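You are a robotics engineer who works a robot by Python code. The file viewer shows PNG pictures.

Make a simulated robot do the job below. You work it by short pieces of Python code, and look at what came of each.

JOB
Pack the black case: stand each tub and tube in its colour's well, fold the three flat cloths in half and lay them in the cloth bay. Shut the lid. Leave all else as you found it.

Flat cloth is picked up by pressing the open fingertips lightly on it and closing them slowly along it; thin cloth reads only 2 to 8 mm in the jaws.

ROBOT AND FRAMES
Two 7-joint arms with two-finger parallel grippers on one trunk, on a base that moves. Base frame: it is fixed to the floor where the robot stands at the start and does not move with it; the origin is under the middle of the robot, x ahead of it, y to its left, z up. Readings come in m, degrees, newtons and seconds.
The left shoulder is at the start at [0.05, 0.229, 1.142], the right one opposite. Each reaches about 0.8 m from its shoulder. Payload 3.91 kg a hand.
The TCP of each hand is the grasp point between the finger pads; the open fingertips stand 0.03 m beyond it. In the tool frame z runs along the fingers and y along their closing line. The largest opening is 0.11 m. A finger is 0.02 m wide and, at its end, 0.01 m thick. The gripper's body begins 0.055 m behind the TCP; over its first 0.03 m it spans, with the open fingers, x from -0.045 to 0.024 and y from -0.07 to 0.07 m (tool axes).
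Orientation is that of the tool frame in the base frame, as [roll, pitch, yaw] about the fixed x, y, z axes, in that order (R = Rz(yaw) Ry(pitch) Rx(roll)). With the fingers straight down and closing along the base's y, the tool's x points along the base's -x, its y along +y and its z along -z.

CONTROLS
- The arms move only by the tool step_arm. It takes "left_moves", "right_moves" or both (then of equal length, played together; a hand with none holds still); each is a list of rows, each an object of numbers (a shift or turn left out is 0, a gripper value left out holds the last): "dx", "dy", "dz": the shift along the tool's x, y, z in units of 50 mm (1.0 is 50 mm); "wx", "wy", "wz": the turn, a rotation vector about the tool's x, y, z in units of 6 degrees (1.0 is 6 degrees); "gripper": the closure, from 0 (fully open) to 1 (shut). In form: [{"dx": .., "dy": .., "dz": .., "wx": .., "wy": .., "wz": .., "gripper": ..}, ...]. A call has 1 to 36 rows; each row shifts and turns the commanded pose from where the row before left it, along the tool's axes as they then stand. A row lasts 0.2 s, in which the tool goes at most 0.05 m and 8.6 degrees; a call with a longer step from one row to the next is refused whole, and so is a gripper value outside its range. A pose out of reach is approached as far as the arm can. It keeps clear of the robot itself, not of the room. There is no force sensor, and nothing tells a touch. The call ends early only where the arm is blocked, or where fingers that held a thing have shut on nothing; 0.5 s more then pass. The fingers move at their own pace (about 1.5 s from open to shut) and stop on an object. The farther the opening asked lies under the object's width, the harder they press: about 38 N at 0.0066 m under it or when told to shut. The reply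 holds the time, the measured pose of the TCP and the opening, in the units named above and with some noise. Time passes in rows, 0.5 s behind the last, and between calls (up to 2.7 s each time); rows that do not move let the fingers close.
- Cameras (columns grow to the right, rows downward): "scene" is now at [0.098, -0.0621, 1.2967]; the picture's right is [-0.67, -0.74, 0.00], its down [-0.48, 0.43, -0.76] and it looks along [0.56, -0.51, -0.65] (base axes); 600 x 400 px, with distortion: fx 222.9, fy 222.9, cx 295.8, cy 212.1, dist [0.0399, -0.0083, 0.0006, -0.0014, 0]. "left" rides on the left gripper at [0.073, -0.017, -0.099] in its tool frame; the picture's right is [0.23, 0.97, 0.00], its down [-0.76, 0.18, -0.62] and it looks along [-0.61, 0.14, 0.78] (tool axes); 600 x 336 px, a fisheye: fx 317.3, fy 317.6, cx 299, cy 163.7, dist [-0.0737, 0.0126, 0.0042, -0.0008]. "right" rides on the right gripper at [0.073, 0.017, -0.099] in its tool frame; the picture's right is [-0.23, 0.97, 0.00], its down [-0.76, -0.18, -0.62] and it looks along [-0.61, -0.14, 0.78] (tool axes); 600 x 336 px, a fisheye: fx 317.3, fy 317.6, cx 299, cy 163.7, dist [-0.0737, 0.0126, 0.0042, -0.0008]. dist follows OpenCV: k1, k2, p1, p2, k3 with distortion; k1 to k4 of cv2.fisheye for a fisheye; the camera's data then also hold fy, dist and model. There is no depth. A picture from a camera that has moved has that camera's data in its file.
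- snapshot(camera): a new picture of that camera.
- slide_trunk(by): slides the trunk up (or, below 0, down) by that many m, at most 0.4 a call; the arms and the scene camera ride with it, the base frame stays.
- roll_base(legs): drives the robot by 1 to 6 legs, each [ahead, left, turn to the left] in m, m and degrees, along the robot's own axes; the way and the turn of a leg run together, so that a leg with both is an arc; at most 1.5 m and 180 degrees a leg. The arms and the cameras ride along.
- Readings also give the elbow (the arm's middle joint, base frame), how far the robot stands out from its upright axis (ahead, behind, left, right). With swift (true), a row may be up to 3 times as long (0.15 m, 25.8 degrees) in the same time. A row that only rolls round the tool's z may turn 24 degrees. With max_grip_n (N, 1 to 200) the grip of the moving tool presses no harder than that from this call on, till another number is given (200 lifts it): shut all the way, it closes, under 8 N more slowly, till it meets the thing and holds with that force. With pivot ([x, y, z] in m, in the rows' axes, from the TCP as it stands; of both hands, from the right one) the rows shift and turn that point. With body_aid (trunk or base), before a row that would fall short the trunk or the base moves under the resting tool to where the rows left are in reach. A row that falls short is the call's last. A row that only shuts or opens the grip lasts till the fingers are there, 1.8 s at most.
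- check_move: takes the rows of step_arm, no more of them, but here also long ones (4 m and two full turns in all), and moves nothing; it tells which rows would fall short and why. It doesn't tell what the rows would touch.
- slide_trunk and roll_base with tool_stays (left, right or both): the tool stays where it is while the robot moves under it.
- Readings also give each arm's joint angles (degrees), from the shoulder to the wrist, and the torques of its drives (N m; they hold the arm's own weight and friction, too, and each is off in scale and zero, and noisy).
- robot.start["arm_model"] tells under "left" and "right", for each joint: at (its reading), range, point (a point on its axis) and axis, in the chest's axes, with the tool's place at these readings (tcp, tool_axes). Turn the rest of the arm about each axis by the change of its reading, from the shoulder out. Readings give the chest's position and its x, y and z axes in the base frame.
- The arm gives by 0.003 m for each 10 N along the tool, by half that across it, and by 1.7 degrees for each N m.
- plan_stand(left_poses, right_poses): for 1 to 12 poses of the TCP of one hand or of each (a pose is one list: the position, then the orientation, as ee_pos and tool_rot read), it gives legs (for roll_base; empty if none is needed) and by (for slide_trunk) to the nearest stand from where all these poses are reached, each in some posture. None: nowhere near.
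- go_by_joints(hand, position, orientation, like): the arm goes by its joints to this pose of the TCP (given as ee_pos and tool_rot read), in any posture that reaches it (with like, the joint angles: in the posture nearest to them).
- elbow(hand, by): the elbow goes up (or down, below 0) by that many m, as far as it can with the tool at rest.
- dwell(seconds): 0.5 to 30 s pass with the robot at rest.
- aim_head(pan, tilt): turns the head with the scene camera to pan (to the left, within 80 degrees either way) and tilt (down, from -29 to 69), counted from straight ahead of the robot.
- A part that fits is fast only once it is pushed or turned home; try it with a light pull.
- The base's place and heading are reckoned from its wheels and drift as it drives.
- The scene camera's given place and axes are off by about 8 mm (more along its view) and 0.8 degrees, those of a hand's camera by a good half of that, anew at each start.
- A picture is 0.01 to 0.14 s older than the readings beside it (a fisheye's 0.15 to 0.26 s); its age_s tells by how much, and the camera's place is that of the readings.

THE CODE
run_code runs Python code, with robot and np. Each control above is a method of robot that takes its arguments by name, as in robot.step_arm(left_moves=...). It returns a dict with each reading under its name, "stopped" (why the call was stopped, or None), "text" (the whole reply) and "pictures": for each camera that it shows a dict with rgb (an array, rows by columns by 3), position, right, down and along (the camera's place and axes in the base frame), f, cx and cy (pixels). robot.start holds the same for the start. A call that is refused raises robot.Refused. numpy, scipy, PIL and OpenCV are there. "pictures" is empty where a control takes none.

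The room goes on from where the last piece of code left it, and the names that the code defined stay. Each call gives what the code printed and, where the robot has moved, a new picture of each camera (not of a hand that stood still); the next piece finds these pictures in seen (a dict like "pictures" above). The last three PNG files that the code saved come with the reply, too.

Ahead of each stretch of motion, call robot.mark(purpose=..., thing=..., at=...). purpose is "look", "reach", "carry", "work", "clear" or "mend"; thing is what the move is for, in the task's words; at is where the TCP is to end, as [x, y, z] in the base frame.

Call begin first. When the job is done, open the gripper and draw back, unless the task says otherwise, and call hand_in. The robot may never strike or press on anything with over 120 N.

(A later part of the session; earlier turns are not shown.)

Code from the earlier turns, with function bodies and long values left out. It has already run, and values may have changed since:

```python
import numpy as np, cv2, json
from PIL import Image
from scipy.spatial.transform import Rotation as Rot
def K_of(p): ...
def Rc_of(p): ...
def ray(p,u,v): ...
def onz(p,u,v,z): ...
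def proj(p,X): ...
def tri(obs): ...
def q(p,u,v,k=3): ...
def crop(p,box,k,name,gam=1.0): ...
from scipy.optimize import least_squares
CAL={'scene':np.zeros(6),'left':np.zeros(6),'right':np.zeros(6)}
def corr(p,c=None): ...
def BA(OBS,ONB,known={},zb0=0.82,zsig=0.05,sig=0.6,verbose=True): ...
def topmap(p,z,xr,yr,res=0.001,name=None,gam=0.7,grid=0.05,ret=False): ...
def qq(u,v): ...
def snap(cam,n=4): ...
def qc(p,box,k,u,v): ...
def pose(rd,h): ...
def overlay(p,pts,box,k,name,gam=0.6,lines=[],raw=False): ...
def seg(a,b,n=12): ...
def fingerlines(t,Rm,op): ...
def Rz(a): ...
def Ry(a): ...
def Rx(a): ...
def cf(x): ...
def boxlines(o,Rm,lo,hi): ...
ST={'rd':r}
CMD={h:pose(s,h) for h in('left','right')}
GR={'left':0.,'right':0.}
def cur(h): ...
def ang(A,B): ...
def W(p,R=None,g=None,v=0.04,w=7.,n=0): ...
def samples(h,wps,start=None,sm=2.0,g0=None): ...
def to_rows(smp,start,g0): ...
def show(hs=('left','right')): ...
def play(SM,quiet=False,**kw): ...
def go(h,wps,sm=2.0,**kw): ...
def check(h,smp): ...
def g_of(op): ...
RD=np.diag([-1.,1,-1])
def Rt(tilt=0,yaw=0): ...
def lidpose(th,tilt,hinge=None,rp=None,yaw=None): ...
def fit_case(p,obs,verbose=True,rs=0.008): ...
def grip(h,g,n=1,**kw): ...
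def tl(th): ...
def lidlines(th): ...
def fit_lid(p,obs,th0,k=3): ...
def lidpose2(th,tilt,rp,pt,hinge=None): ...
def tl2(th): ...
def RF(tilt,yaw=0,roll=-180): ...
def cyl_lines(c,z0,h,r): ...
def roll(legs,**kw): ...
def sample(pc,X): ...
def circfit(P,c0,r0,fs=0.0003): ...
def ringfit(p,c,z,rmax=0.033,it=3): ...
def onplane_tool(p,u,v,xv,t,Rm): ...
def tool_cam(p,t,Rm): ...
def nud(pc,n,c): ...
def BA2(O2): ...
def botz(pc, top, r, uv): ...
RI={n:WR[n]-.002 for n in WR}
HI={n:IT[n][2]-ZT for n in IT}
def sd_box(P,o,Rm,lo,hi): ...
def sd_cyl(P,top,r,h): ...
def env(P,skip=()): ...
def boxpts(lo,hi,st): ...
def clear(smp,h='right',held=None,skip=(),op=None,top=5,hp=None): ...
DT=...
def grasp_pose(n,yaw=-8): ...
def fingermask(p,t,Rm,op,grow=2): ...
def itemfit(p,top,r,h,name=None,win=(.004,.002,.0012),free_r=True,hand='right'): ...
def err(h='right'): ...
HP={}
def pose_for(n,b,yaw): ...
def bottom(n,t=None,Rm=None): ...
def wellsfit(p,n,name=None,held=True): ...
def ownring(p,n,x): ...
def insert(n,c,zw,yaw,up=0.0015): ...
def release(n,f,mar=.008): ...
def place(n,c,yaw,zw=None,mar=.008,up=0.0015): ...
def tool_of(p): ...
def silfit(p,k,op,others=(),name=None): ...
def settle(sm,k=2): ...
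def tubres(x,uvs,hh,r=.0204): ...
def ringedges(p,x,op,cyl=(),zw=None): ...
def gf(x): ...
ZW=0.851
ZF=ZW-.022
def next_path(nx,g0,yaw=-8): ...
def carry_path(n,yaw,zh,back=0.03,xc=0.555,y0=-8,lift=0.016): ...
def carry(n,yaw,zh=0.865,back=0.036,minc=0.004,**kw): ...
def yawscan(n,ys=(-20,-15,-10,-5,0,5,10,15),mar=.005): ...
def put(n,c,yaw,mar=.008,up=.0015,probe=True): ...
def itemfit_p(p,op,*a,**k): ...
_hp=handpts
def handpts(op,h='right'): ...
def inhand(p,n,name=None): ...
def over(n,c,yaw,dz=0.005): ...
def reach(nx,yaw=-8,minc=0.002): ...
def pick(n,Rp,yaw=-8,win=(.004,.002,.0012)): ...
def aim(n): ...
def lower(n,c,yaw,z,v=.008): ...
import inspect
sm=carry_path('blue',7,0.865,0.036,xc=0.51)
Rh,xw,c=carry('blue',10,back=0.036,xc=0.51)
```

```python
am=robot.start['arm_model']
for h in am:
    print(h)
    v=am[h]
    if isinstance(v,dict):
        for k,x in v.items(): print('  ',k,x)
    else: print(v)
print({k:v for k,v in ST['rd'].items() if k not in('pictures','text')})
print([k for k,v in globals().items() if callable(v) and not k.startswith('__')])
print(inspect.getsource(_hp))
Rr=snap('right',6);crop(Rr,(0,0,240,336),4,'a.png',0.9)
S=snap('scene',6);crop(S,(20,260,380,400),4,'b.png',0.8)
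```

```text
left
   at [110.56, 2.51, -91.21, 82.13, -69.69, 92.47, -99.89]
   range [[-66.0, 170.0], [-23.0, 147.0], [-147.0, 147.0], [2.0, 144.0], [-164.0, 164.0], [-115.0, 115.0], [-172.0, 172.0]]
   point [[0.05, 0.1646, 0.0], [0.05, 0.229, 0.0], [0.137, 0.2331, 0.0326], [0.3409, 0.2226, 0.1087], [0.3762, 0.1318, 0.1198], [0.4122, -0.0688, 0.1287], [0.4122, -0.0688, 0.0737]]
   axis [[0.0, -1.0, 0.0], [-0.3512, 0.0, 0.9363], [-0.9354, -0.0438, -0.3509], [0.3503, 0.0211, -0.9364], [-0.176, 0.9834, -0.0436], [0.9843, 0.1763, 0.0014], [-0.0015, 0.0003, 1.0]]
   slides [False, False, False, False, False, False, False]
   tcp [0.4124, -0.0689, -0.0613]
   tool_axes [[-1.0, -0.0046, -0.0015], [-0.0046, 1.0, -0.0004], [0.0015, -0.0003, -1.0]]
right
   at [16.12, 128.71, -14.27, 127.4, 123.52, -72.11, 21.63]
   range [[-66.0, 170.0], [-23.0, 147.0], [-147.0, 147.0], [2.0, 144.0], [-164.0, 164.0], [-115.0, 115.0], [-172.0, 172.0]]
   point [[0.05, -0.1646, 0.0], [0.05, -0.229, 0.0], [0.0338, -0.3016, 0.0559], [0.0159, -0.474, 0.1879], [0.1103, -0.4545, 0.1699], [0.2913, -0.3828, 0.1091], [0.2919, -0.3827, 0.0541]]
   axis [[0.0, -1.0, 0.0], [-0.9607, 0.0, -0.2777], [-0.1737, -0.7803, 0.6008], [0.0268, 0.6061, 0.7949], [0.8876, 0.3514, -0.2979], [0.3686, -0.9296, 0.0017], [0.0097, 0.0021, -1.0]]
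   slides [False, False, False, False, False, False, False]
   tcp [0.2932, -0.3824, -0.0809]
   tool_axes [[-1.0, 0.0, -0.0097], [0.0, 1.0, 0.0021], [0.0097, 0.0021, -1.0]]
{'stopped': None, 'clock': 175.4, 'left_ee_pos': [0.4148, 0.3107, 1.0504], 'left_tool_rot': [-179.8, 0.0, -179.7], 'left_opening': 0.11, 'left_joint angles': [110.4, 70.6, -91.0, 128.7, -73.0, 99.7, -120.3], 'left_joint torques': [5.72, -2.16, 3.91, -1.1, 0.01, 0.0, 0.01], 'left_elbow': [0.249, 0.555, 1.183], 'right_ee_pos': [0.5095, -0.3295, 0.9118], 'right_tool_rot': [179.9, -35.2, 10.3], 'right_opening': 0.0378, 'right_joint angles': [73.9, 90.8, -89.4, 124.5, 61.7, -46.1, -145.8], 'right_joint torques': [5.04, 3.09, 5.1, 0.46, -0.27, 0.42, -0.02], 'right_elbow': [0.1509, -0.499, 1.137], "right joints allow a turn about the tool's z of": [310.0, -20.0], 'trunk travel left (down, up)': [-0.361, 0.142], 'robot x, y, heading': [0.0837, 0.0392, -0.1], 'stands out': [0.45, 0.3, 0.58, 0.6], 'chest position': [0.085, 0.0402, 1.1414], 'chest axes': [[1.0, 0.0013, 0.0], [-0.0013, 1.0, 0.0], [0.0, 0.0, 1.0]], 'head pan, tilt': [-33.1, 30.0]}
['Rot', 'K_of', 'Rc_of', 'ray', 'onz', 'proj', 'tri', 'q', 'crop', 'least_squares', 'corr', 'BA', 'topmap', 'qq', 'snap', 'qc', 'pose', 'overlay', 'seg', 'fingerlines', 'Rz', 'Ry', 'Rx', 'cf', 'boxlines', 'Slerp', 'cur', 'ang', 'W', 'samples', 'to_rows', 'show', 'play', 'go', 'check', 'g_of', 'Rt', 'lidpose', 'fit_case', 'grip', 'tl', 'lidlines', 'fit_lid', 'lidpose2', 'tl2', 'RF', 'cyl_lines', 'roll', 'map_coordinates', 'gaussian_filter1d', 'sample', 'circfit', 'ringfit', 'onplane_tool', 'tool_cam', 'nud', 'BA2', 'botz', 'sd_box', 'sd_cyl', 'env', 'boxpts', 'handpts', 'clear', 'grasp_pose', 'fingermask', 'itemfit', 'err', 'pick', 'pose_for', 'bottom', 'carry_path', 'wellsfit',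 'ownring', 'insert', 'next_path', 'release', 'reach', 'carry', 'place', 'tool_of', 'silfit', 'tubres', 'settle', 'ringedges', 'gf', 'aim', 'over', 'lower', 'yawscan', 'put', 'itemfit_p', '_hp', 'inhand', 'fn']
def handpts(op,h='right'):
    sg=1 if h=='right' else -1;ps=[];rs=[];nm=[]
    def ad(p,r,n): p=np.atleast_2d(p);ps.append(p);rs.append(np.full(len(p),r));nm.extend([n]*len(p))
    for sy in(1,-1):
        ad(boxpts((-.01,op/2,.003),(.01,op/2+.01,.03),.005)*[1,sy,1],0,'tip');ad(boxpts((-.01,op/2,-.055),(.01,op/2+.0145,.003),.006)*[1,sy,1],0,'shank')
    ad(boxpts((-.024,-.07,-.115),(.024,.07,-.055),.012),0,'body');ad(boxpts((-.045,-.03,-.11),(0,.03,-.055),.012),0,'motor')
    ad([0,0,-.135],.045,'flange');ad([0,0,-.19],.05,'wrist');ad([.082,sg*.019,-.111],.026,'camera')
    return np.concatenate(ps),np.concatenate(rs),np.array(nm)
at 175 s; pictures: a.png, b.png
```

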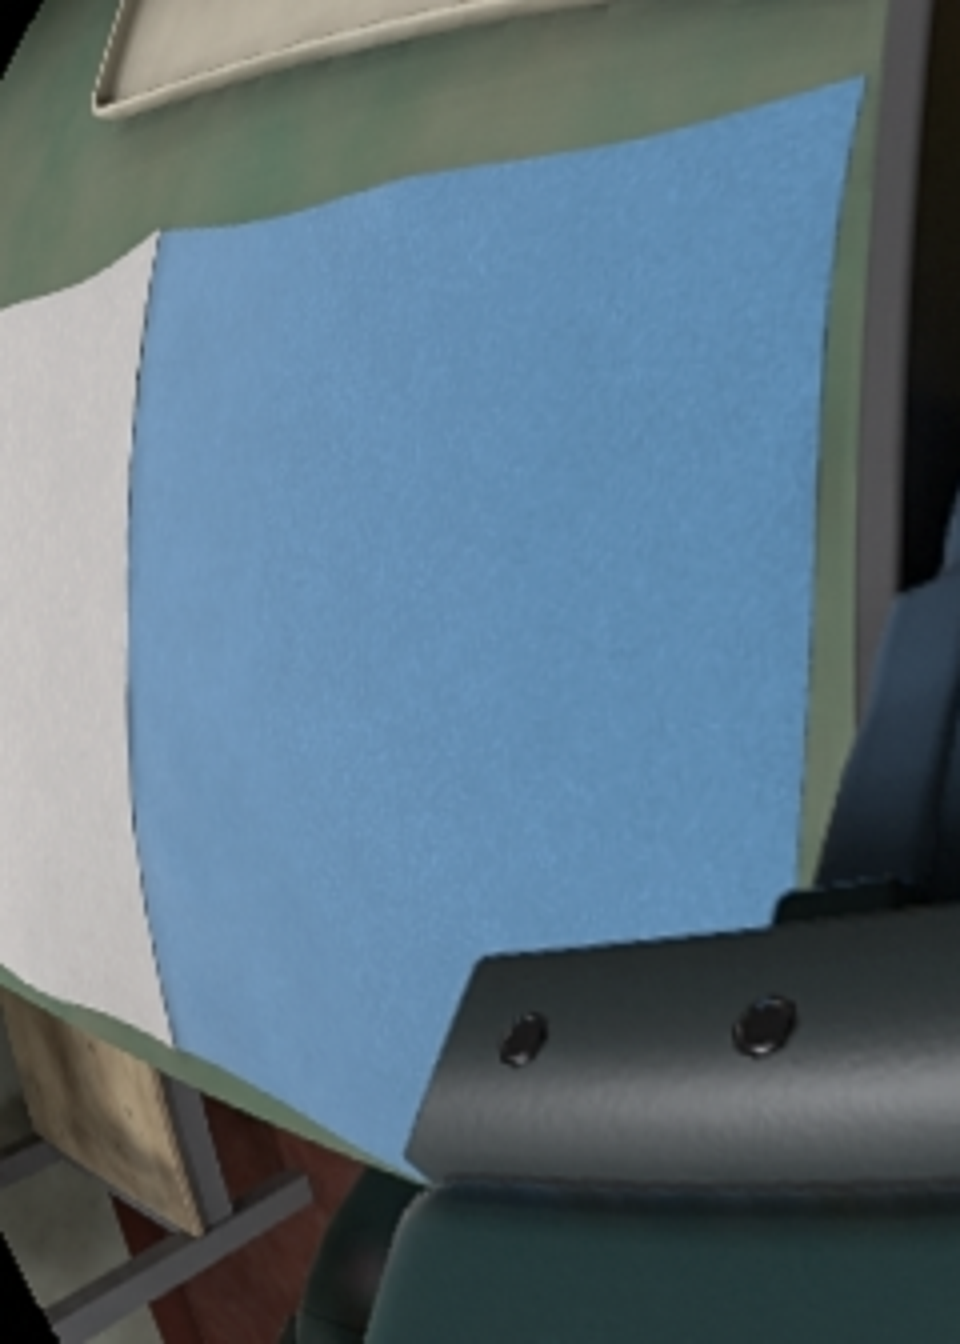

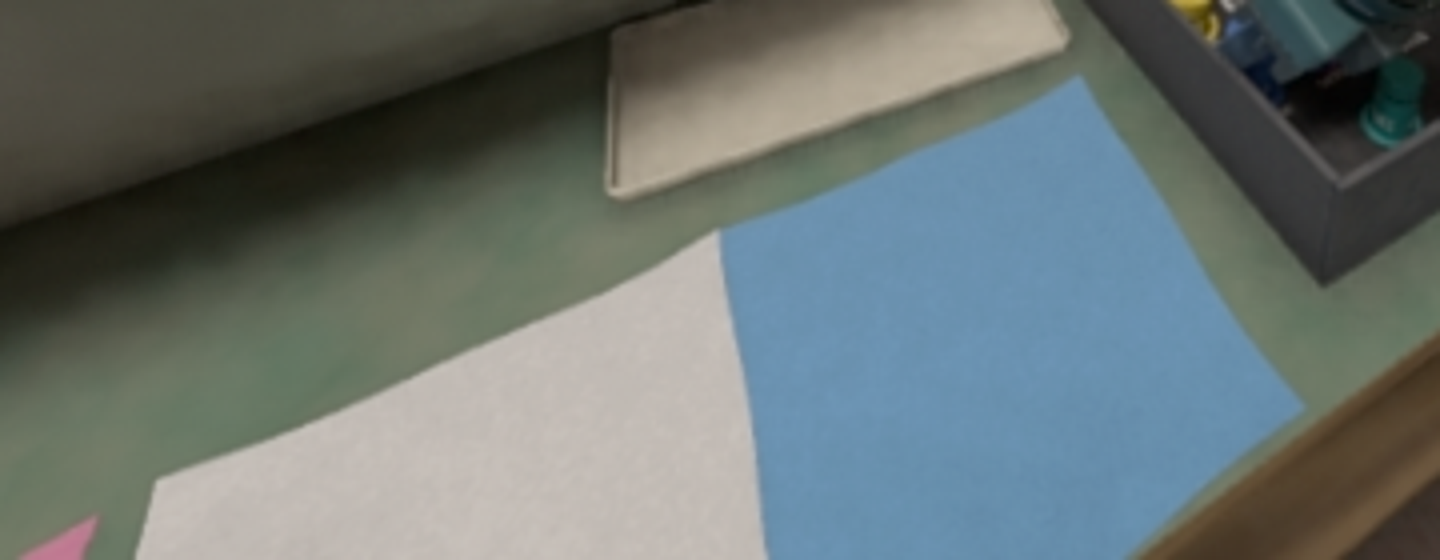

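```python
def fk(h,qd,chest=None):
    m=am[h];Rm=np.eye(3);t=np.zeros(3);pts=[];axs=[]
    for i in range(7):
        a=np.array(m['axis'][i]);a=a/np.linalg.norm(a);p=np.array(m['point'][i]);pts.append(Rm@p+t);axs.append(Rm@a)
        Ri=Rot.from_rotvec(a*np.radians(qd[i]-m['at'][i])).as_matrix();t=Rm@(p-Ri@p)+t;Rm=Rm@Ri
    U,_,Vt=np.linalg.svd(np.array(m['tool_axes']).T)
    c,C=chest if chest is not None else (np.array(ST['rd']['chest position']),np.array(ST['rd']['chest axes']).T)
    return c+C@(Rm@np.array(m['tcp'])+t),C@Rm@(U@Vt),c+np.array(pts)@C.T,np.array(axs)@C.T
def ik(h,p,Rm,q0,chest=None,it=30):
    qd=np.array(q0,float);rg=np.array(am[h]['range'])
    for k in range(it):
        t,Rt_,P,A=fk(h,qd,chest);e=np.r_[p-t,0.2*Rot.from_matrix(Rm@Rt_.T).as_rotvec()]
        if np.linalg.norm(e)<2e-4: break
        J=np.vstack([np.cross(A,t-P).T,0.2*A.T]);dq=J.T@np.linalg.solve(J@J.T+1e-4*np.eye(6),e)
        dq*=min(1,.3/np.abs(dq).max());qd=np.clip(qd+np.degrees(dq),rg[:,0],rg[:,1])
    return qd,np.linalg.norm(e),P
for h in('left','right'):
    t,Rm,P,A=fk(h,ST['rd'][h+'_joint angles']);print(h,t-cur(h)[0],ang(Rm,cur(h)[1]),P[3],ST['rd'][h+'_elbow'])
def ik_sw(h,p,Rm,q0,chest,ez=None):
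    # IK with the elbow kept about level with a given height
    rg=np.array(am[h]['range'])
    def f(x):
        t,R_,P,A=fk(h,x,chest);return np.r_[(p-t)*10,2*Rot.from_matrix(Rm@R_.T).as_rotvec(),0.02*np.radians(x[2]+89)]
    r=least_squares(f,np.clip(q0,rg[:,0]+.1,rg[:,1]-.1),bounds=(rg[:,0],rg[:,1]));t,R_,P,A=fk(h,r.x,chest)
    return r.x,np.linalg.norm(r.fun[:6])/10,P
def chest_at(x,y,hd=0,z=1.1414): return np.array([x,y,z]),Rz(hd)
qL0=ST['rd']['left_joint angles'];qR0=[80,50,-88,95,60,-80,60]
def tipp(tip,Rm): return np.array(tip)-.03*Rm[:,2]
for name,ch,yy,xs,z,tl_,tr_ in [('white pick',chest_at(.085,.04),.129,(.417,.60),.823,5,10),('white up',chest_at(.085,.04),.0,(.385,.568),1.045,15,25),('up rel-.15',chest_at(.085,.04),-.11,(.385,.568),1.045,15,25),
   ('bay hi',chest_at(.085,-.40),-.64,(.447,.63),1.03,15,25),('bay touch',chest_at(.085,-.40),-.645,(.447,.63),.935,10,15),('bay end',chest_at(.085,-.40),-.525,(.447,.63),.845,5,10)]:
    for h,x,tt,q0 in(('left',xs[0],tl_,qL0),('right',xs[1],tr_,qR0)):
        Rm=Rt(tt,-2);qd,e,P=ik_sw(h,tipp([x,yy,z],Rm),Rm,q0,ch);print(name,h,np.round(qd),round(e,4),'elb',np.round(P[3],3),'wr',np.round(P[5],3))
```

```text
left [-0.     -0.0002  0.0002] 0.07260805854355809 [0.2486 0.5551 1.1836] [0.249, 0.555, 1.183]
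right [ 0.0005 -0.0001  0.0006] 0.10029249305125003 [ 0.1509 -0.499   1.1372] [0.1509, -0.499, 1.137]
white pick left [  68.   35.  -89.  126. -116.   91.  -92.] 0.0 elb [0.382 0.43  1.044] wr [0.398 0.13  1.042]
white pick right [ 76.  -5. -89.  62.  67. -82.  71.] 0.0 elb [ 0.433 -0.14   1.067] wr [0.562 0.13  1.04 ]
white up left [120.   8. -89. 118. -76.  85. -72.] 0.0 elb [0.404 0.29  1.295] wr [0.328 0.002 1.258]
white up right [106.  23. -89. 105.  81. -91.  84.] 0.0 elb [ 0.417 -0.291  1.222] wr [0.475 0.003 1.244]
up rel-.15 left [120. -12. -89.  96. -76.  86. -74.] 0.0 elb [0.394 0.184 1.289] wr [ 0.328 -0.108  1.258]
up rel-.15 right [106.  43. -89. 114.  82. -89.  73.] 0.0 elb [ 0.367 -0.385  1.208] wr [ 0.475 -0.107  1.244]
bay hi left [112. -23. -90.  71. -84.  85. -88.] 0.0195 elb [ 0.393 -0.311  1.243] wr [ 0.391 -0.611  1.242]
bay hi right [102.  51. -89. 103.  79. -83.  54.] 0.0 elb [ 0.34  -0.859  1.184] wr [ 0.537 -0.637  1.229]
bay touch left [ 92. -23. -90.  71. -98.  86. -88.] 0.0236 elb [ 0.412 -0.311  1.151] wr [ 0.409 -0.611  1.151]
bay touch right [ 90.  49. -89.  96.  79. -81.  50.] 0.0 elb [ 0.354 -0.849  1.142] wr [ 0.573 -0.643  1.147]
bay end left [  74.   -6.  -89.   88. -111.   92.  -88.] 0.0 elb [ 0.43  -0.224  1.058] wr [ 0.428 -0.524  1.064]
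bay end right [ 79.  29. -89.  85.  72. -80.  60.] 0.0 elb [ 0.411 -0.762  1.09 ] wr [ 0.592 -0.524  1.062]
at 175 s; pictures: none, as the robot has not moved
```

```python
robot.mark(purpose="look",thing="the cloths and the floor in front of the base",at=CMD['right'][0].tolist())
rd=robot.aim_head(pan=-8,tilt=55);ST['rd']=rd;print(rd['head pan, tilt'],rd['stopped'],err('right'),err('left'))
S=snap('scene',8);crop(S,(0,0,600,400),2,'a.png',0.6)
```

```text
[-8.1, 54.9] None [ 0.0007 -0.     -0.0006] [ 0.0005  0.0003 -0.0002]
at 177 s; pictures: scene, a.png
```

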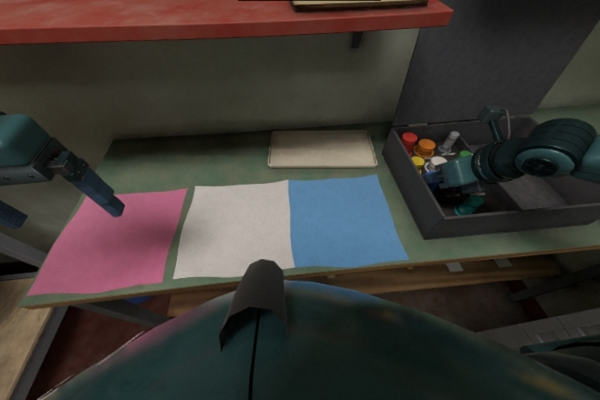

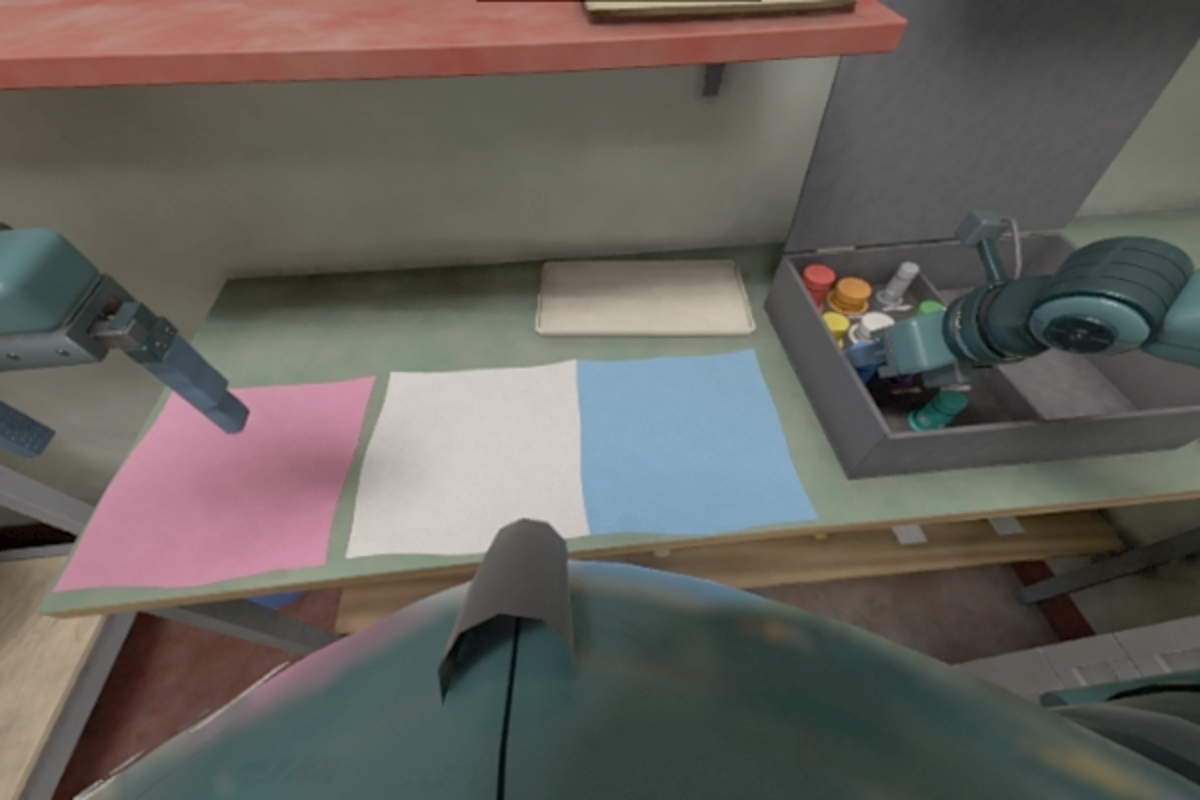

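```python
Sc=corr(S)
for uv in [(950,664),(1040,648),(1100,636),(1022,598),(1018,570),(1065,640),(1090,636)]:
    print(uv,np.round(onz(Sc,uv[0]/2-.25,uv[1]/2-.25,0),3))
topmap(S,0.823,(0.30,0.72),(-0.32,0.58),0.00075,'a.png',gam=.8)
crop(S,(440,240,600,400),6,'b.png',0.5)
```

```text
(950, 664) [ 0.24  -0.861  0.   ]
(1040, 648) [ 0.246 -1.101  0.   ]
(1100, 636) [ 0.252 -1.267  0.   ]
(1022, 598) [ 0.361 -1.14   0.   ]
(1018, 570) [ 0.43 -1.18  0.  ]
(1065, 640) [ 0.255 -1.175  0.   ]
(1090, 636) [ 0.255 -1.243  0.   ]
at 177 s; pictures: a.png, b.png
```

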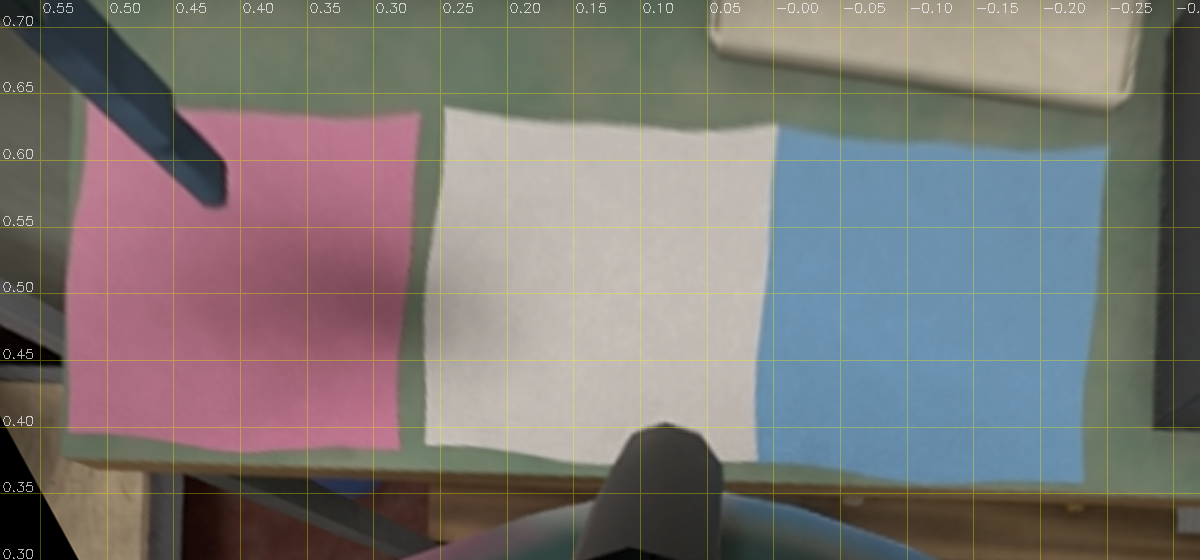

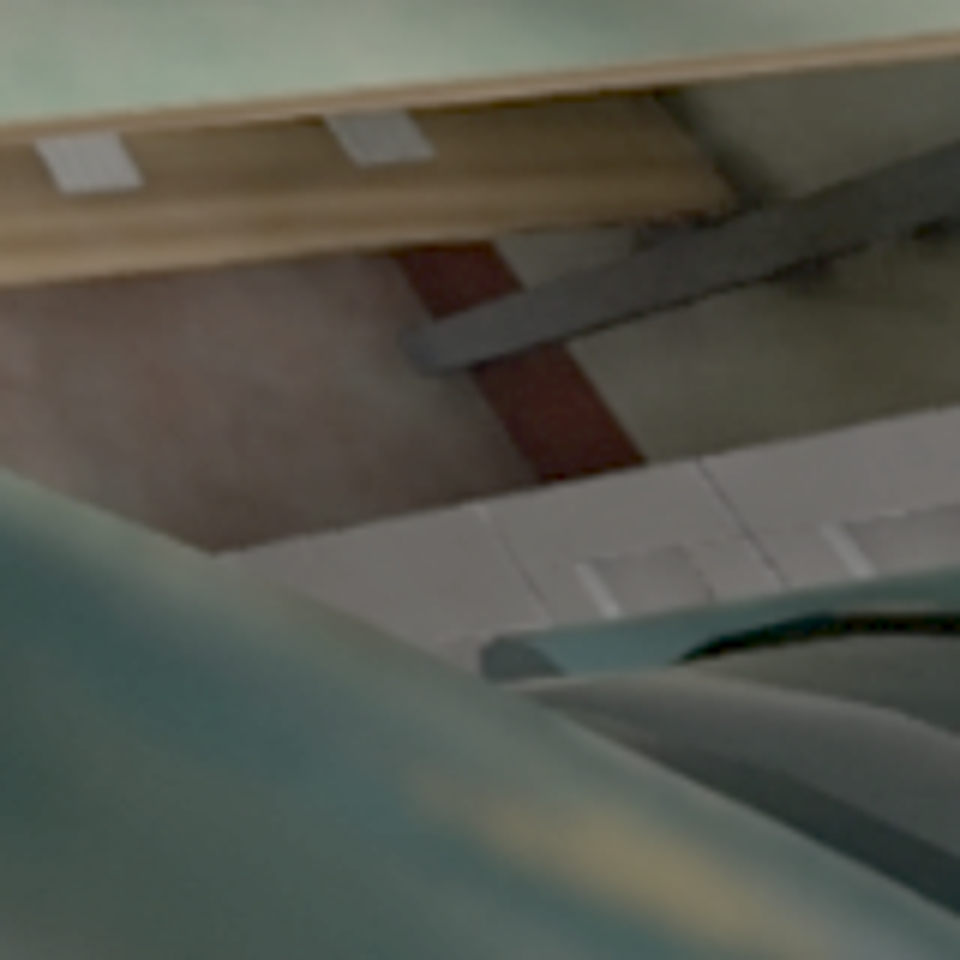

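```python
OFF=np.zeros(3)   # world -> told frame: x, y, yaw(deg) about the bay's centre
OC=np.array([.54,-.57,0])
def w2t(p,Rm=None):
    q_=OC+Rz(OFF[2])@(np.array(p,float)-OC)+[OFF[0],OFF[1],0];return q_ if Rm is None else (q_,Rz(OFF[2])@Rm)
def t2w(p,Rm=None):
    q_=OC+Rz(-OFF[2])@(np.array(p,float)-[OFF[0],OFF[1],0]-OC);return q_ if Rm is None else (q_,Rz(-OFF[2])@Rm)
def RC(tilt,yaw,side=0): return Rz(yaw)@Rx(-side)@Ry(-tilt)@RD    # side>0: wrist to the left of the tips
print(RC(0,0,10)[:,2])
def armclear(SM,chest=None,q0=None,top=8,skip=(),verbose=False):
    n=max(len(v) for v in SM.values());SM={h:list(v)+[v[-1]]*(n-len(v)) for h,v in SM.items()}
    for h in('left','right'):
        if h not in SM: SM[h]=[(CMD[h][0],CMD[h][1],GR[h])]*n
    qs={h:np.array(ST['rd'][h+'_joint angles']) for h in SM} if q0 is None else dict(q0);best={}
    def upd(k,d,nm,i):
        if k not in best or d<best[k][0]: best[k]=(round(float(d),4),nm,i)
    for i in range(n):
        B={}
        for h in SM:
            p,Rm,g=SM[h][i];qs[h],e,P=ik(h,p,Rm,qs[h],chest)
            if e>.002: upd('reach '+h,-e,'ik',i)
            Q,r,nm=handpts((1-g)*.11,h);X=p+Q@Rm.T;s=np.linspace(0,1,9)[:,None]
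            X=np.vstack([X,P[3]+s*(P[5]-P[3]),P[1]+s*(P[3]-P[1])]);r=np.r_[r,[.055,.05],[.042]*7,[.055]*9];nm=np.r_[nm,['forearm']*9,['upper']*9];B[h]=(X,r,nm)
            Xw=OC+(X-[OFF[0],OFF[1],0]-OC)@Rz(OFF[2])
            for k,d in env(Xw,skip).items():
                d=d-r;j=np.argmin(d);upd(k,d[j],h[0]+' '+nm[j],i)
            if verbose and (i%4==0 or i==n-1): print(i,h,np.round(qs[h]),np.round(P[3],3))
        a,b=B['left'],B['right'];D=np.linalg.norm(a[0][:,None]-b[0][None],axis=2)-a[1][:,None]-b[1][None];j=np.unravel_index(D.argmin(),D.shape);upd('arms',D[j],a[2][j[0]]+'/'+b[2][j[1]],i)
    return sorted(best.items(),key=lambda kv:kv[1][0])[:top],qs
def check2(SM,**kw):
    n=max(len(v) for v in SM.values());k=int(np.ceil(n/36));a={}
    for h,v in SM.items():
        v=list(v)+[v[-1]]*(n-len(v));a[h+'_moves']=to_rows(v[::-1][::k][::-1],CMD[h],GR[h])
    return robot.check_move(**a,**kw)['text']
OPEN=0.046;gO=g_of(OPEN);TP={'left':4,'right':9}
PIN={'left':np.array([.411,.1365,.823]),'right':np.array([.592,.1245,.823])};CY=-3.5
def pinpose(h,dz): Rm=RC(TP[h],CY);return tipp(PIN[h]+[0,0,dz],Rm),Rm
p,Rm=CMD['right'];pr,Rr_=pinpose('right',.028);pl,Rl_=pinpose('left',.028)
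wR=[W(p+[-.008,0,.035],Rm,v=.02),W([.497,-.315,.975],RF(32,9,-171),v=.03,w=7.6),W([.50,-.17,.975],RF(22,3,-115),w=7.6,g=gO),W([.53,-.01,.95],RF(14,-2,-55),w=7.6),W(pr+[-.006,-.012,.016],RF(10,CY,-8),w=7.6),W(pr,Rr_,v=.012,w=6)]
smR=samples('right',wR,sm=2)
smL=samples('left',[W([.41,.17,.925],Rl_,g=gO,n=11),W(pl,Rl_,n=4)],sm=2.5)
smL=[(CMD['left'][0],CMD['left'][1],GR['left'])]*(len(smR)-len(smL))+smL
SM={'left':smL,'right':smR};print(len(smR))
print(armclear(SM,verbose=True)[0]);print(check2(SM))
```

```text
[ 0.     -0.1736 -0.9848]
31
0 left [ 110.   71.  -91.  129.  -73.  100. -120.] [0.248 0.555 1.184]
0 right [  74.   91.  -89.  125.   63.  -47. -146.] [ 0.148 -0.499  1.138]
4 left [ 110.   71.  -91.  129.  -73.  100. -120.] [0.248 0.555 1.184]
4 right [  81.   89.  -82.  130.   71.  -64. -129.] [ 0.161 -0.498  1.14 ]
8 left [ 110.   71.  -91.  129.  -73.  100. -120.] [0.248 0.555 1.184]
8 right [ 82.  74. -81. 133.  68. -77. -85.] [ 0.237 -0.482  1.131]
12 left [ 110.   71.  -91.  129.  -73.  100. -120.] [0.248 0.555 1.184]
12 right [ 82.  59. -79. 130.  69. -87. -46.] [ 0.313 -0.443  1.121]
16 left [ 107.   66.  -93.  132.  -77.   94. -114.] [0.274 0.544 1.183]
16 right [ 80.  41. -79. 121.  68. -95.  -9.] [ 0.379 -0.378  1.104]
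20 left [ 102.   56.  -97.  134.  -86.   87. -104.] [0.32  0.516 1.177]
20 right [ 78.  26. -78. 109.  67. -98.  22.] [ 0.417 -0.308  1.085]
24 left [  96.   45. -101.  133.  -95.   82.  -95.] [0.367 0.475 1.162]
24 right [ 74.  11. -77.  91.  63. -98.  48.] [ 0.433 -0.228  1.063]
28 left [  90.   37. -104.  130. -103.   79.  -89.] [0.395 0.439 1.139]
28 right [ 71.  -3. -76.  70.  58. -94.  67.] [ 0.429 -0.153  1.047]
30 left [  89.   35. -105.  129. -104.   79.  -88.] [0.399 0.431 1.133]
30 right [ 71.  -5. -76.  67.  57. -93.  70.] [ 0.427 -0.143  1.044]
[('blue', (0.002, 'r tip', 0)), ('wall L', (0.0035, 'r tip', 0)), ('arms', (0.0052, 'motor/camera', 27)), ('purple', (0.021, 'r tip', 0)), ('bench', (0.0259, 'r tip', 30)), ('foam', (0.0359, 'r tip', 0)), ('red shelf', (0.0375, 'r wrist', 26)), ('wall F', (0.0381, 'r motor', 0))]
every row is in reach
at 177 s; pictures: scene
```

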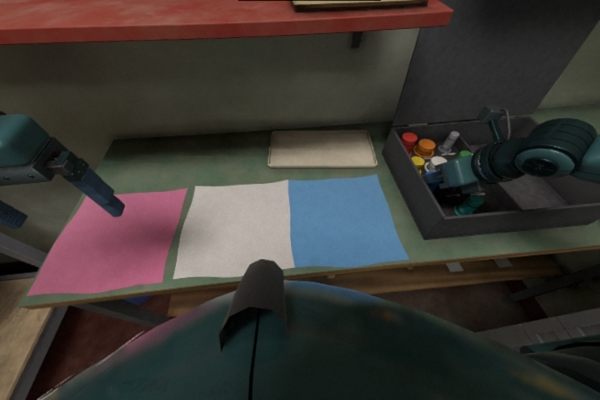

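```python
def RH(h,tilt,yaw,side=0): return RC(tilt,yaw,side)@(Rz(-180) if h=='right' else np.eye(3))
GP=0.02   # cloth grip point along tool z
def pair(c,yaw,d,tl_,tr_,side=0):
    u=Rz(yaw)[:,0];o={}
    for h,s,t in(('left',-1,tl_),('right',1,tr_)):
        Rm=RH(h,t,yaw,side);o[h]=w2t(np.array(c,float)+s*d/2*u-GP*Rm[:,2],Rm)
    return o
def both(steps,sm=2.0,start=None,g0=None):
    # steps: (pair dict, rows, gripper or None)
    return {h:samples(h,[W(s[0][h][0],s[0][h][1],g=s[2] if len(s)>2 else None,v=9,w=999,n=s[1]) for s in steps],sm=sm,start=None if start is None else start[h][-1][:2],g0=(g0 if start is None else start[h][-1][2])) for h in('left','right')}
def cat(*S_): return {h:sum([list(s[h]) for s in S_],[]) for h in('left','right')}
def maxstep(SM):
    o={}
    for h,v in SM.items():
        v=[(CMD[h][0],CMD[h][1],0)]+list(v);o[h]=(round(max(np.linalg.norm(a[0]-b[0]) for a,b in zip(v,v[1:])),4),round(max(ang(a[1],b[1]) for a,b in zip(v,v[1:])),2))
    return o
C0=np.array([.5015,.1305,.833]);D0=.181;CY=-3.5
hov=pair(C0+[0,0,.028],CY,D0,4,12)
p,Rm=CMD['right'];pr,Rr_=hov['right'];pl,Rl_=hov['left']
wR=[W(p+[-.008,0,.035],Rm,v=.02),W([.50,-.315,.975],RF(32,9),v=.03),W([.53,-.17,.965],RF(24,3),g=gO),W([.57,.0,.92],RF(16,-2)),W(pr+[0,-.02,.008],Rr_),W(pr,Rr_,v=.014)]
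smR=samples('right',wR,sm=2)
smL=samples('left',[W([.405,.175,.93],Rl_,g=gO,n=10),W(pl,Rl_,n=4)],sm=2.5)
smL=[(CMD['left'][0],CMD['left'][1],GR['left'])]*(len(smR)-len(smL))+smL
SM0={'left':smL,'right':smR};print(len(smR),maxstep(SM0))
cl,qs=armclear(SM0,verbose=True);print(cl);print(check2(SM0))
for xc,tl_,tr_,yy in [(.455,6,22,.1),(.455,12,24,.1),(.44,12,24,.1),(.425,12,24,.1),(.44,12,24,-.02),(.425,12,24,-.02)]:
    up=both([(pair([xc,yy,1.055],CY,D0,tl_,tr_),8)],start=SM0)
    print(xc,tl_,tr_,yy,armclear({h:v[-1:] for h,v in up.items()},q0=qs,top=3)[0],check2(cat(SM0,up))[:300])
```

```text
18 {'left': (np.float64(0.0176), np.float64(0.54)), 'right': (np.float64(0.0386), np.float64(2.66))}
0 left [ 110.   71.  -91.  129.  -73.  100. -120.] [0.248 0.555 1.184]
0 right [  74.   91.  -89.  125.   63.  -47. -146.] [ 0.148 -0.499  1.138]
4 left [ 107.   66.  -93.  133.  -78.   94. -114.] [0.275 0.543 1.183]
4 right [  81.   83.  -82.  130.   69.  -68. -137.] [ 0.194 -0.494  1.135]
8 left [ 101.   55.  -97.  135.  -87.   86. -103.] [0.324 0.513 1.176]
8 right [  82.   48.  -83.  120.   65.  -86. -110.] [ 0.355 -0.407  1.114]
12 left [  95.   44. -101.  134.  -97.   82.  -93.] [0.372 0.469 1.159]
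12 right [  80.   18.  -86.   95.   66.  -89. -102.] [ 0.432 -0.266  1.092]
16 left [  90.   35. -105.  129. -104.   79.  -88.] [0.398 0.433 1.135]
16 right [  78.   -2.  -87.   70.   66.  -86. -104.] [ 0.438 -0.155  1.079]
17 left [  89.   35. -105.  128. -104.   79.  -88.] [0.4   0.431 1.133]
17 right [  78.   -3.  -88.   69.   66.  -86. -104.] [ 0.437 -0.152  1.078]
[('blue', (0.002, 'r tip', 0)), ('wall L', (0.0035, 'r tip', 0)), ('purple', (0.021, 'r tip', 0)), ('bench', (0.0256, 'r tip', 17)), ('foam', (0.0359, 'r tip', 0)), ('red shelf', (0.0367, 'r camera', 7)), ('wall F', (0.0381, 'r motor', 0)), ('teal', (0.0389, 'r motor', 0))]
every row is in reach
0.455 6 22 0.1 [('red shelf', (0.013, 'r camera', 0)), ('arms', (0.0251, 'wrist/wrist', 0)), ('wood shelf', (0.1777, 'r forearm', 0))] every row is in reach
0.455 12 24 0.1 [('red shelf', (0.0177, 'r camera', 0)), ('arms', (0.039, 'flange/wrist', 0)), ('wood shelf', (0.1769, 'r forearm', 0))] every row is in reach
0.44 12 24 0.1 [('red shelf', (0.0304, 'r camera', 0)), ('arms', (0.039, 'flange/wrist', 0)), ('wood shelf', (0.1769, 'r forearm', 0))] every row is in reach
0.425 12 24 0.1 [('arms', (0.039, 'flange/wrist', 0)), ('red shelf', (0.0441, 'r camera', 0)), ('wood shelf', (0.1772, 'r forearm', 0))] left hand would fall short: row 26, 27, 28 (row 26: the arm would meet the robot's body; short by 0.015 m and 1.0 degrees; the last pose is in reach with the trunk moved by -0.3 m; with body_aid the robot looks for a place from which the rows are in reach)
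0.44 12 24 -0.02 [('red shelf', (0.0269, 'r camera', 0)), ('arms', (0.039, 'flange/wrist', 0)), ('wood shelf', (0.1722, 'r forearm', 0))] every row is in reach
0.425 12 24 -0.02 [('arms', (0.0378, 'forearm/wrist', 0)), ('red shelf', (0.0403, 'r camera', 0)), ('wood shelf', (0.1725, 'r forearm', 0))] left hand would fall short: row 26, 27, 28 (row 26: the arm would meet the robot's body; short by 0.022 m and 1.0 degrees; the last pose is in reach with the trunk moved by -0.3 m; with body_aid the robot looks for a place from which the rows are in reach)
at 177 s; pictures: scene
```

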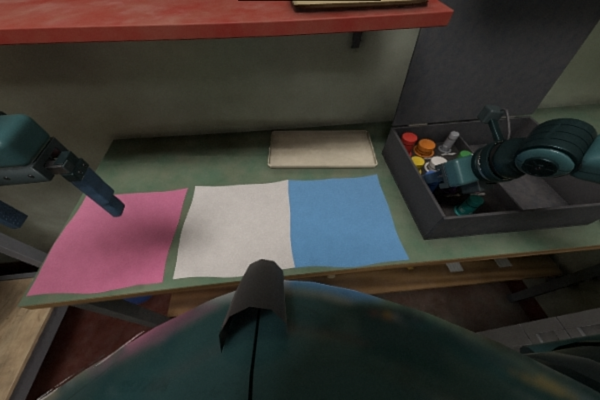

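```python
robot.mark(purpose="reach",thing="the white cloth",at=pair(C0,CY,D0,4,12)['right'][0].tolist())
play({h:settle(v,1) for h,v in SM0.items()})
Lp=snap('left');Rp=snap('right');S=snap('scene',6)
a=topmap(Lp,0.823,(0.33,0.68),(-0.06,0.32),0.00075,None,gam=.8);b=topmap(Rp,0.823,(0.33,0.68),(-0.06,0.32),0.00075,None,gam=.8)
Image.fromarray(np.hstack([a,b])).save('a.png');print(CAL)
```

```text
left [0.4102 0.1368 0.8807] [-180.0, 3.9, 176.4] op 0.047 q [89.0, 35.2, -103.8, 128.5, -103.7, 79.3, -88.7] elb [0.3989, 0.4329, 1.1289] | err mm [ 0.4  0.7 -0.3] 0.14
right [0.5884 0.125  0.8798] [-180.0, -12.1, -3.4] op 0.044 q [79.9, -3.1, -89.9, 68.9, 68.6, -84.1, -103.4] elb [0.4391, -0.152, 1.085] | err mm [ 0.7 -0.2 -0.8] 0.14
t 180.8 chest [0.085, 0.0404, 1.1388] stopped None
{'scene': array([-0.002 , -0.0079,  0.0031, -0.0029, -0.0072,  0.0042]), 'left': array([ 0.0032, -0.0021, -0.0018, -0.001 ,  0.0013,  0.0024]), 'right': array([-0.0024,  0.001 , -0.0044,  0.0004, -0.0016,  0.0057])}
at 181 s; pictures: scene, right, left, a.png
```

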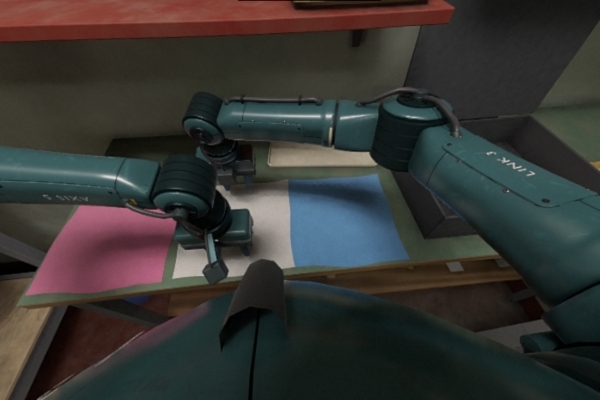

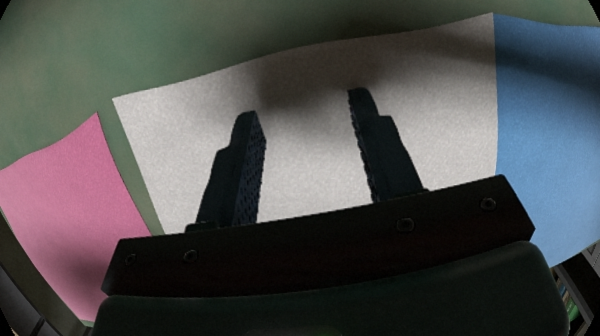

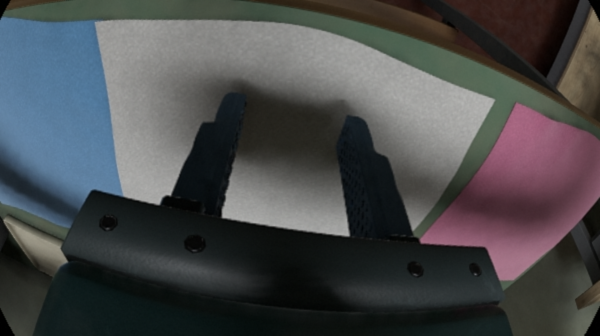

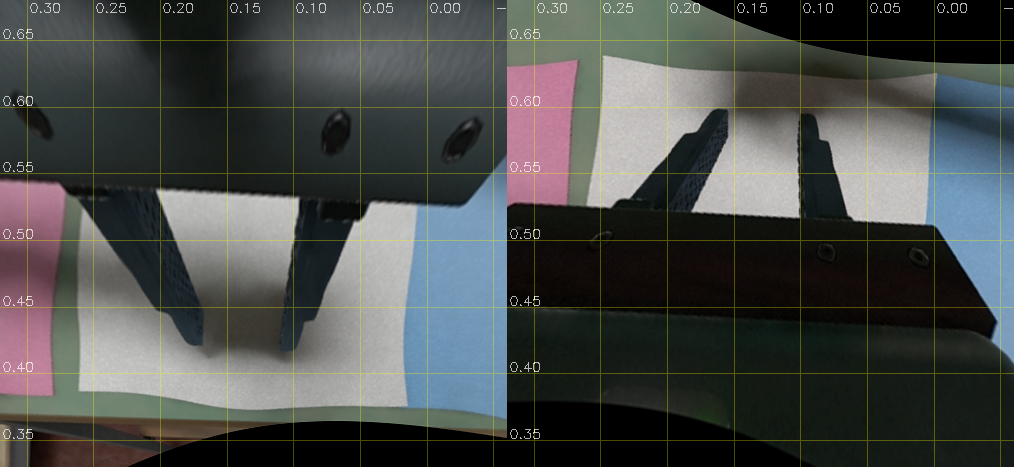

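```python
G={'left':np.array([.4085,.1382,.8305]),'right':np.array([.5885,.125,.8325])};TP={'left':4,'right':12}
def gpose(h,g_,t=None,yaw=None,side=0): Rm=RH(h,TP[h] if t is None else t,CY if yaw is None else yaw,side);return w2t(g_-GP*Rm[:,2],Rm)
tq0={h:np.array(ST['rd'][h+'_joint torques']) for h in G}
SM=both([({h:gpose(h,G[h]+[0,0,.008]) for h in G},1.5),({h:gpose(h,G[h]) for h in G},2)],sm=1.5)
play(SM)
def force(h,t0):
    t,Rm,P,A=fk(h,ST['rd'][h+'_joint angles']);J=np.cross(A,t-P);return np.round(np.linalg.lstsq(J,-(np.array(ST['rd'][h+'_joint torques'])-t0),rcond=None)[0],1)
for h in G: print(h,force(h,tq0[h]),ST['rd'][h+'_joint torques'],tq0[h])
```

```text
left [0.4067 0.1378 0.8541] [-180.0, 4.1, 176.4] op 0.0456 q [86.3, 34.7, -107.3, 127.5, -108.7, 76.8, -87.7] elb [0.3991, 0.4302, 1.117] | err mm [-0.4 -0.5  3.6] 0.14
right [0.5854 0.1254 0.8574] [-179.6, -12.4, -3.7] op 0.044 q [77.5, -3.2, -91.3, 68.4, 66.5, -81.7, -102.7] elb [0.4359, -0.151, 1.0729] | err mm [1.1 0.1 5.3] 0.57
t 182.5 chest [0.0839, 0.0399, 1.1407] stopped None
left [-0.1  0.3  6.6] [6.5, 0.22, 2.14, 1.24, 0.05, 0.39, 0.03] [ 8.15  0.65  3.93  1.79 -0.09  0.04  0.05]
right [-1.  -1.9 12.3] [8.07, -0.59, 1.6, 0.18, 0.08, 0.23, 0.01] [13.19 -0.65  4.91  0.79 -0.23  0.02  0.  ]
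at 183 s; pictures: scene, right, left
```

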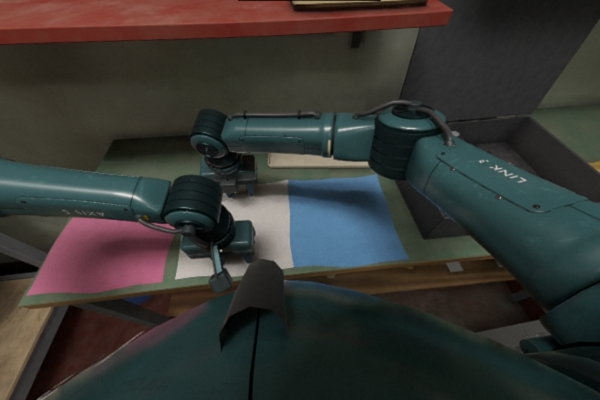

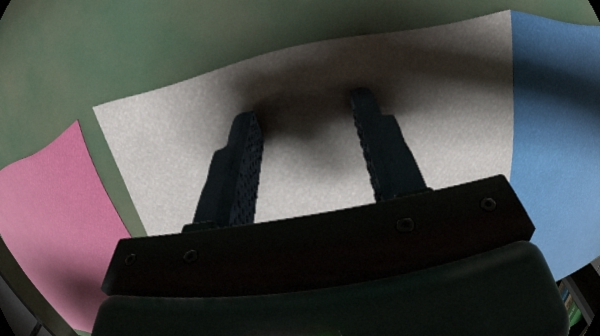

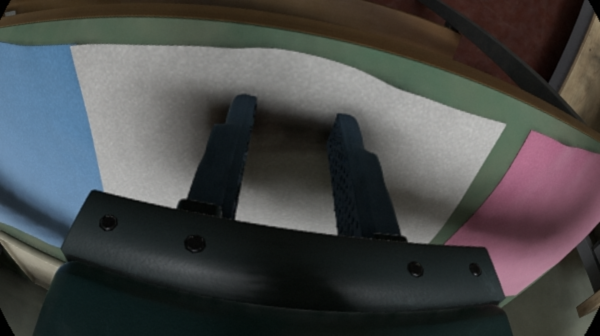

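```python
G['left'][2]+=.0013;G['right'][2]+=.003
def pinch(G):
    ops=[OPEN,.039,.032,.025,.018,.011,0,0]
    play({h:[(*gpose(h,G[h]),g_of(o) if o else 1.0) for o in ops] for h in G})
    for h in G: print(h,force(h,tq0[h]))
robot.mark(purpose="work",thing="the white cloth (pinch its midline)",at=gpose('right',G['right'])[0].tolist())
pinch(G)
Lp=snap('left');Rp=snap('right');S=snap('scene',6)
crop(Lp,(0,0,600,336),2,'a.png',.7);crop(Rp,(0,0,600,336),2,'b.png',.7);crop(S,(130,130,330,300),5,'c.png',.7)
```

```text
left [0.4069 0.1388 0.8539] [-179.9, 4.1, 176.5] op 0.0022 q [86.2, 34.9, -107.2, 127.5, -108.7, 76.7, -87.8] elb [0.3989, 0.4309, 1.1169] | err mm [-0.2  0.5  2.1] 0.14
right [0.585  0.1254 0.8574] [-179.7, -12.2, -3.5] op 0.0022 q [77.4, -3.1, -91.2, 68.5, 66.6, -81.9, -102.8] elb [0.4359, -0.151, 1.0729] | err mm [0.7 0.1 2.3] 0.36
t 190.6 chest [0.0843, 0.0401, 1.1407] stopped None
left [ 0.7 -0.2  4.9]
right [ 0.1 -0.2  5.9]
at 191 s; pictures: scene, right, left, a.png, b.png, c.png
```

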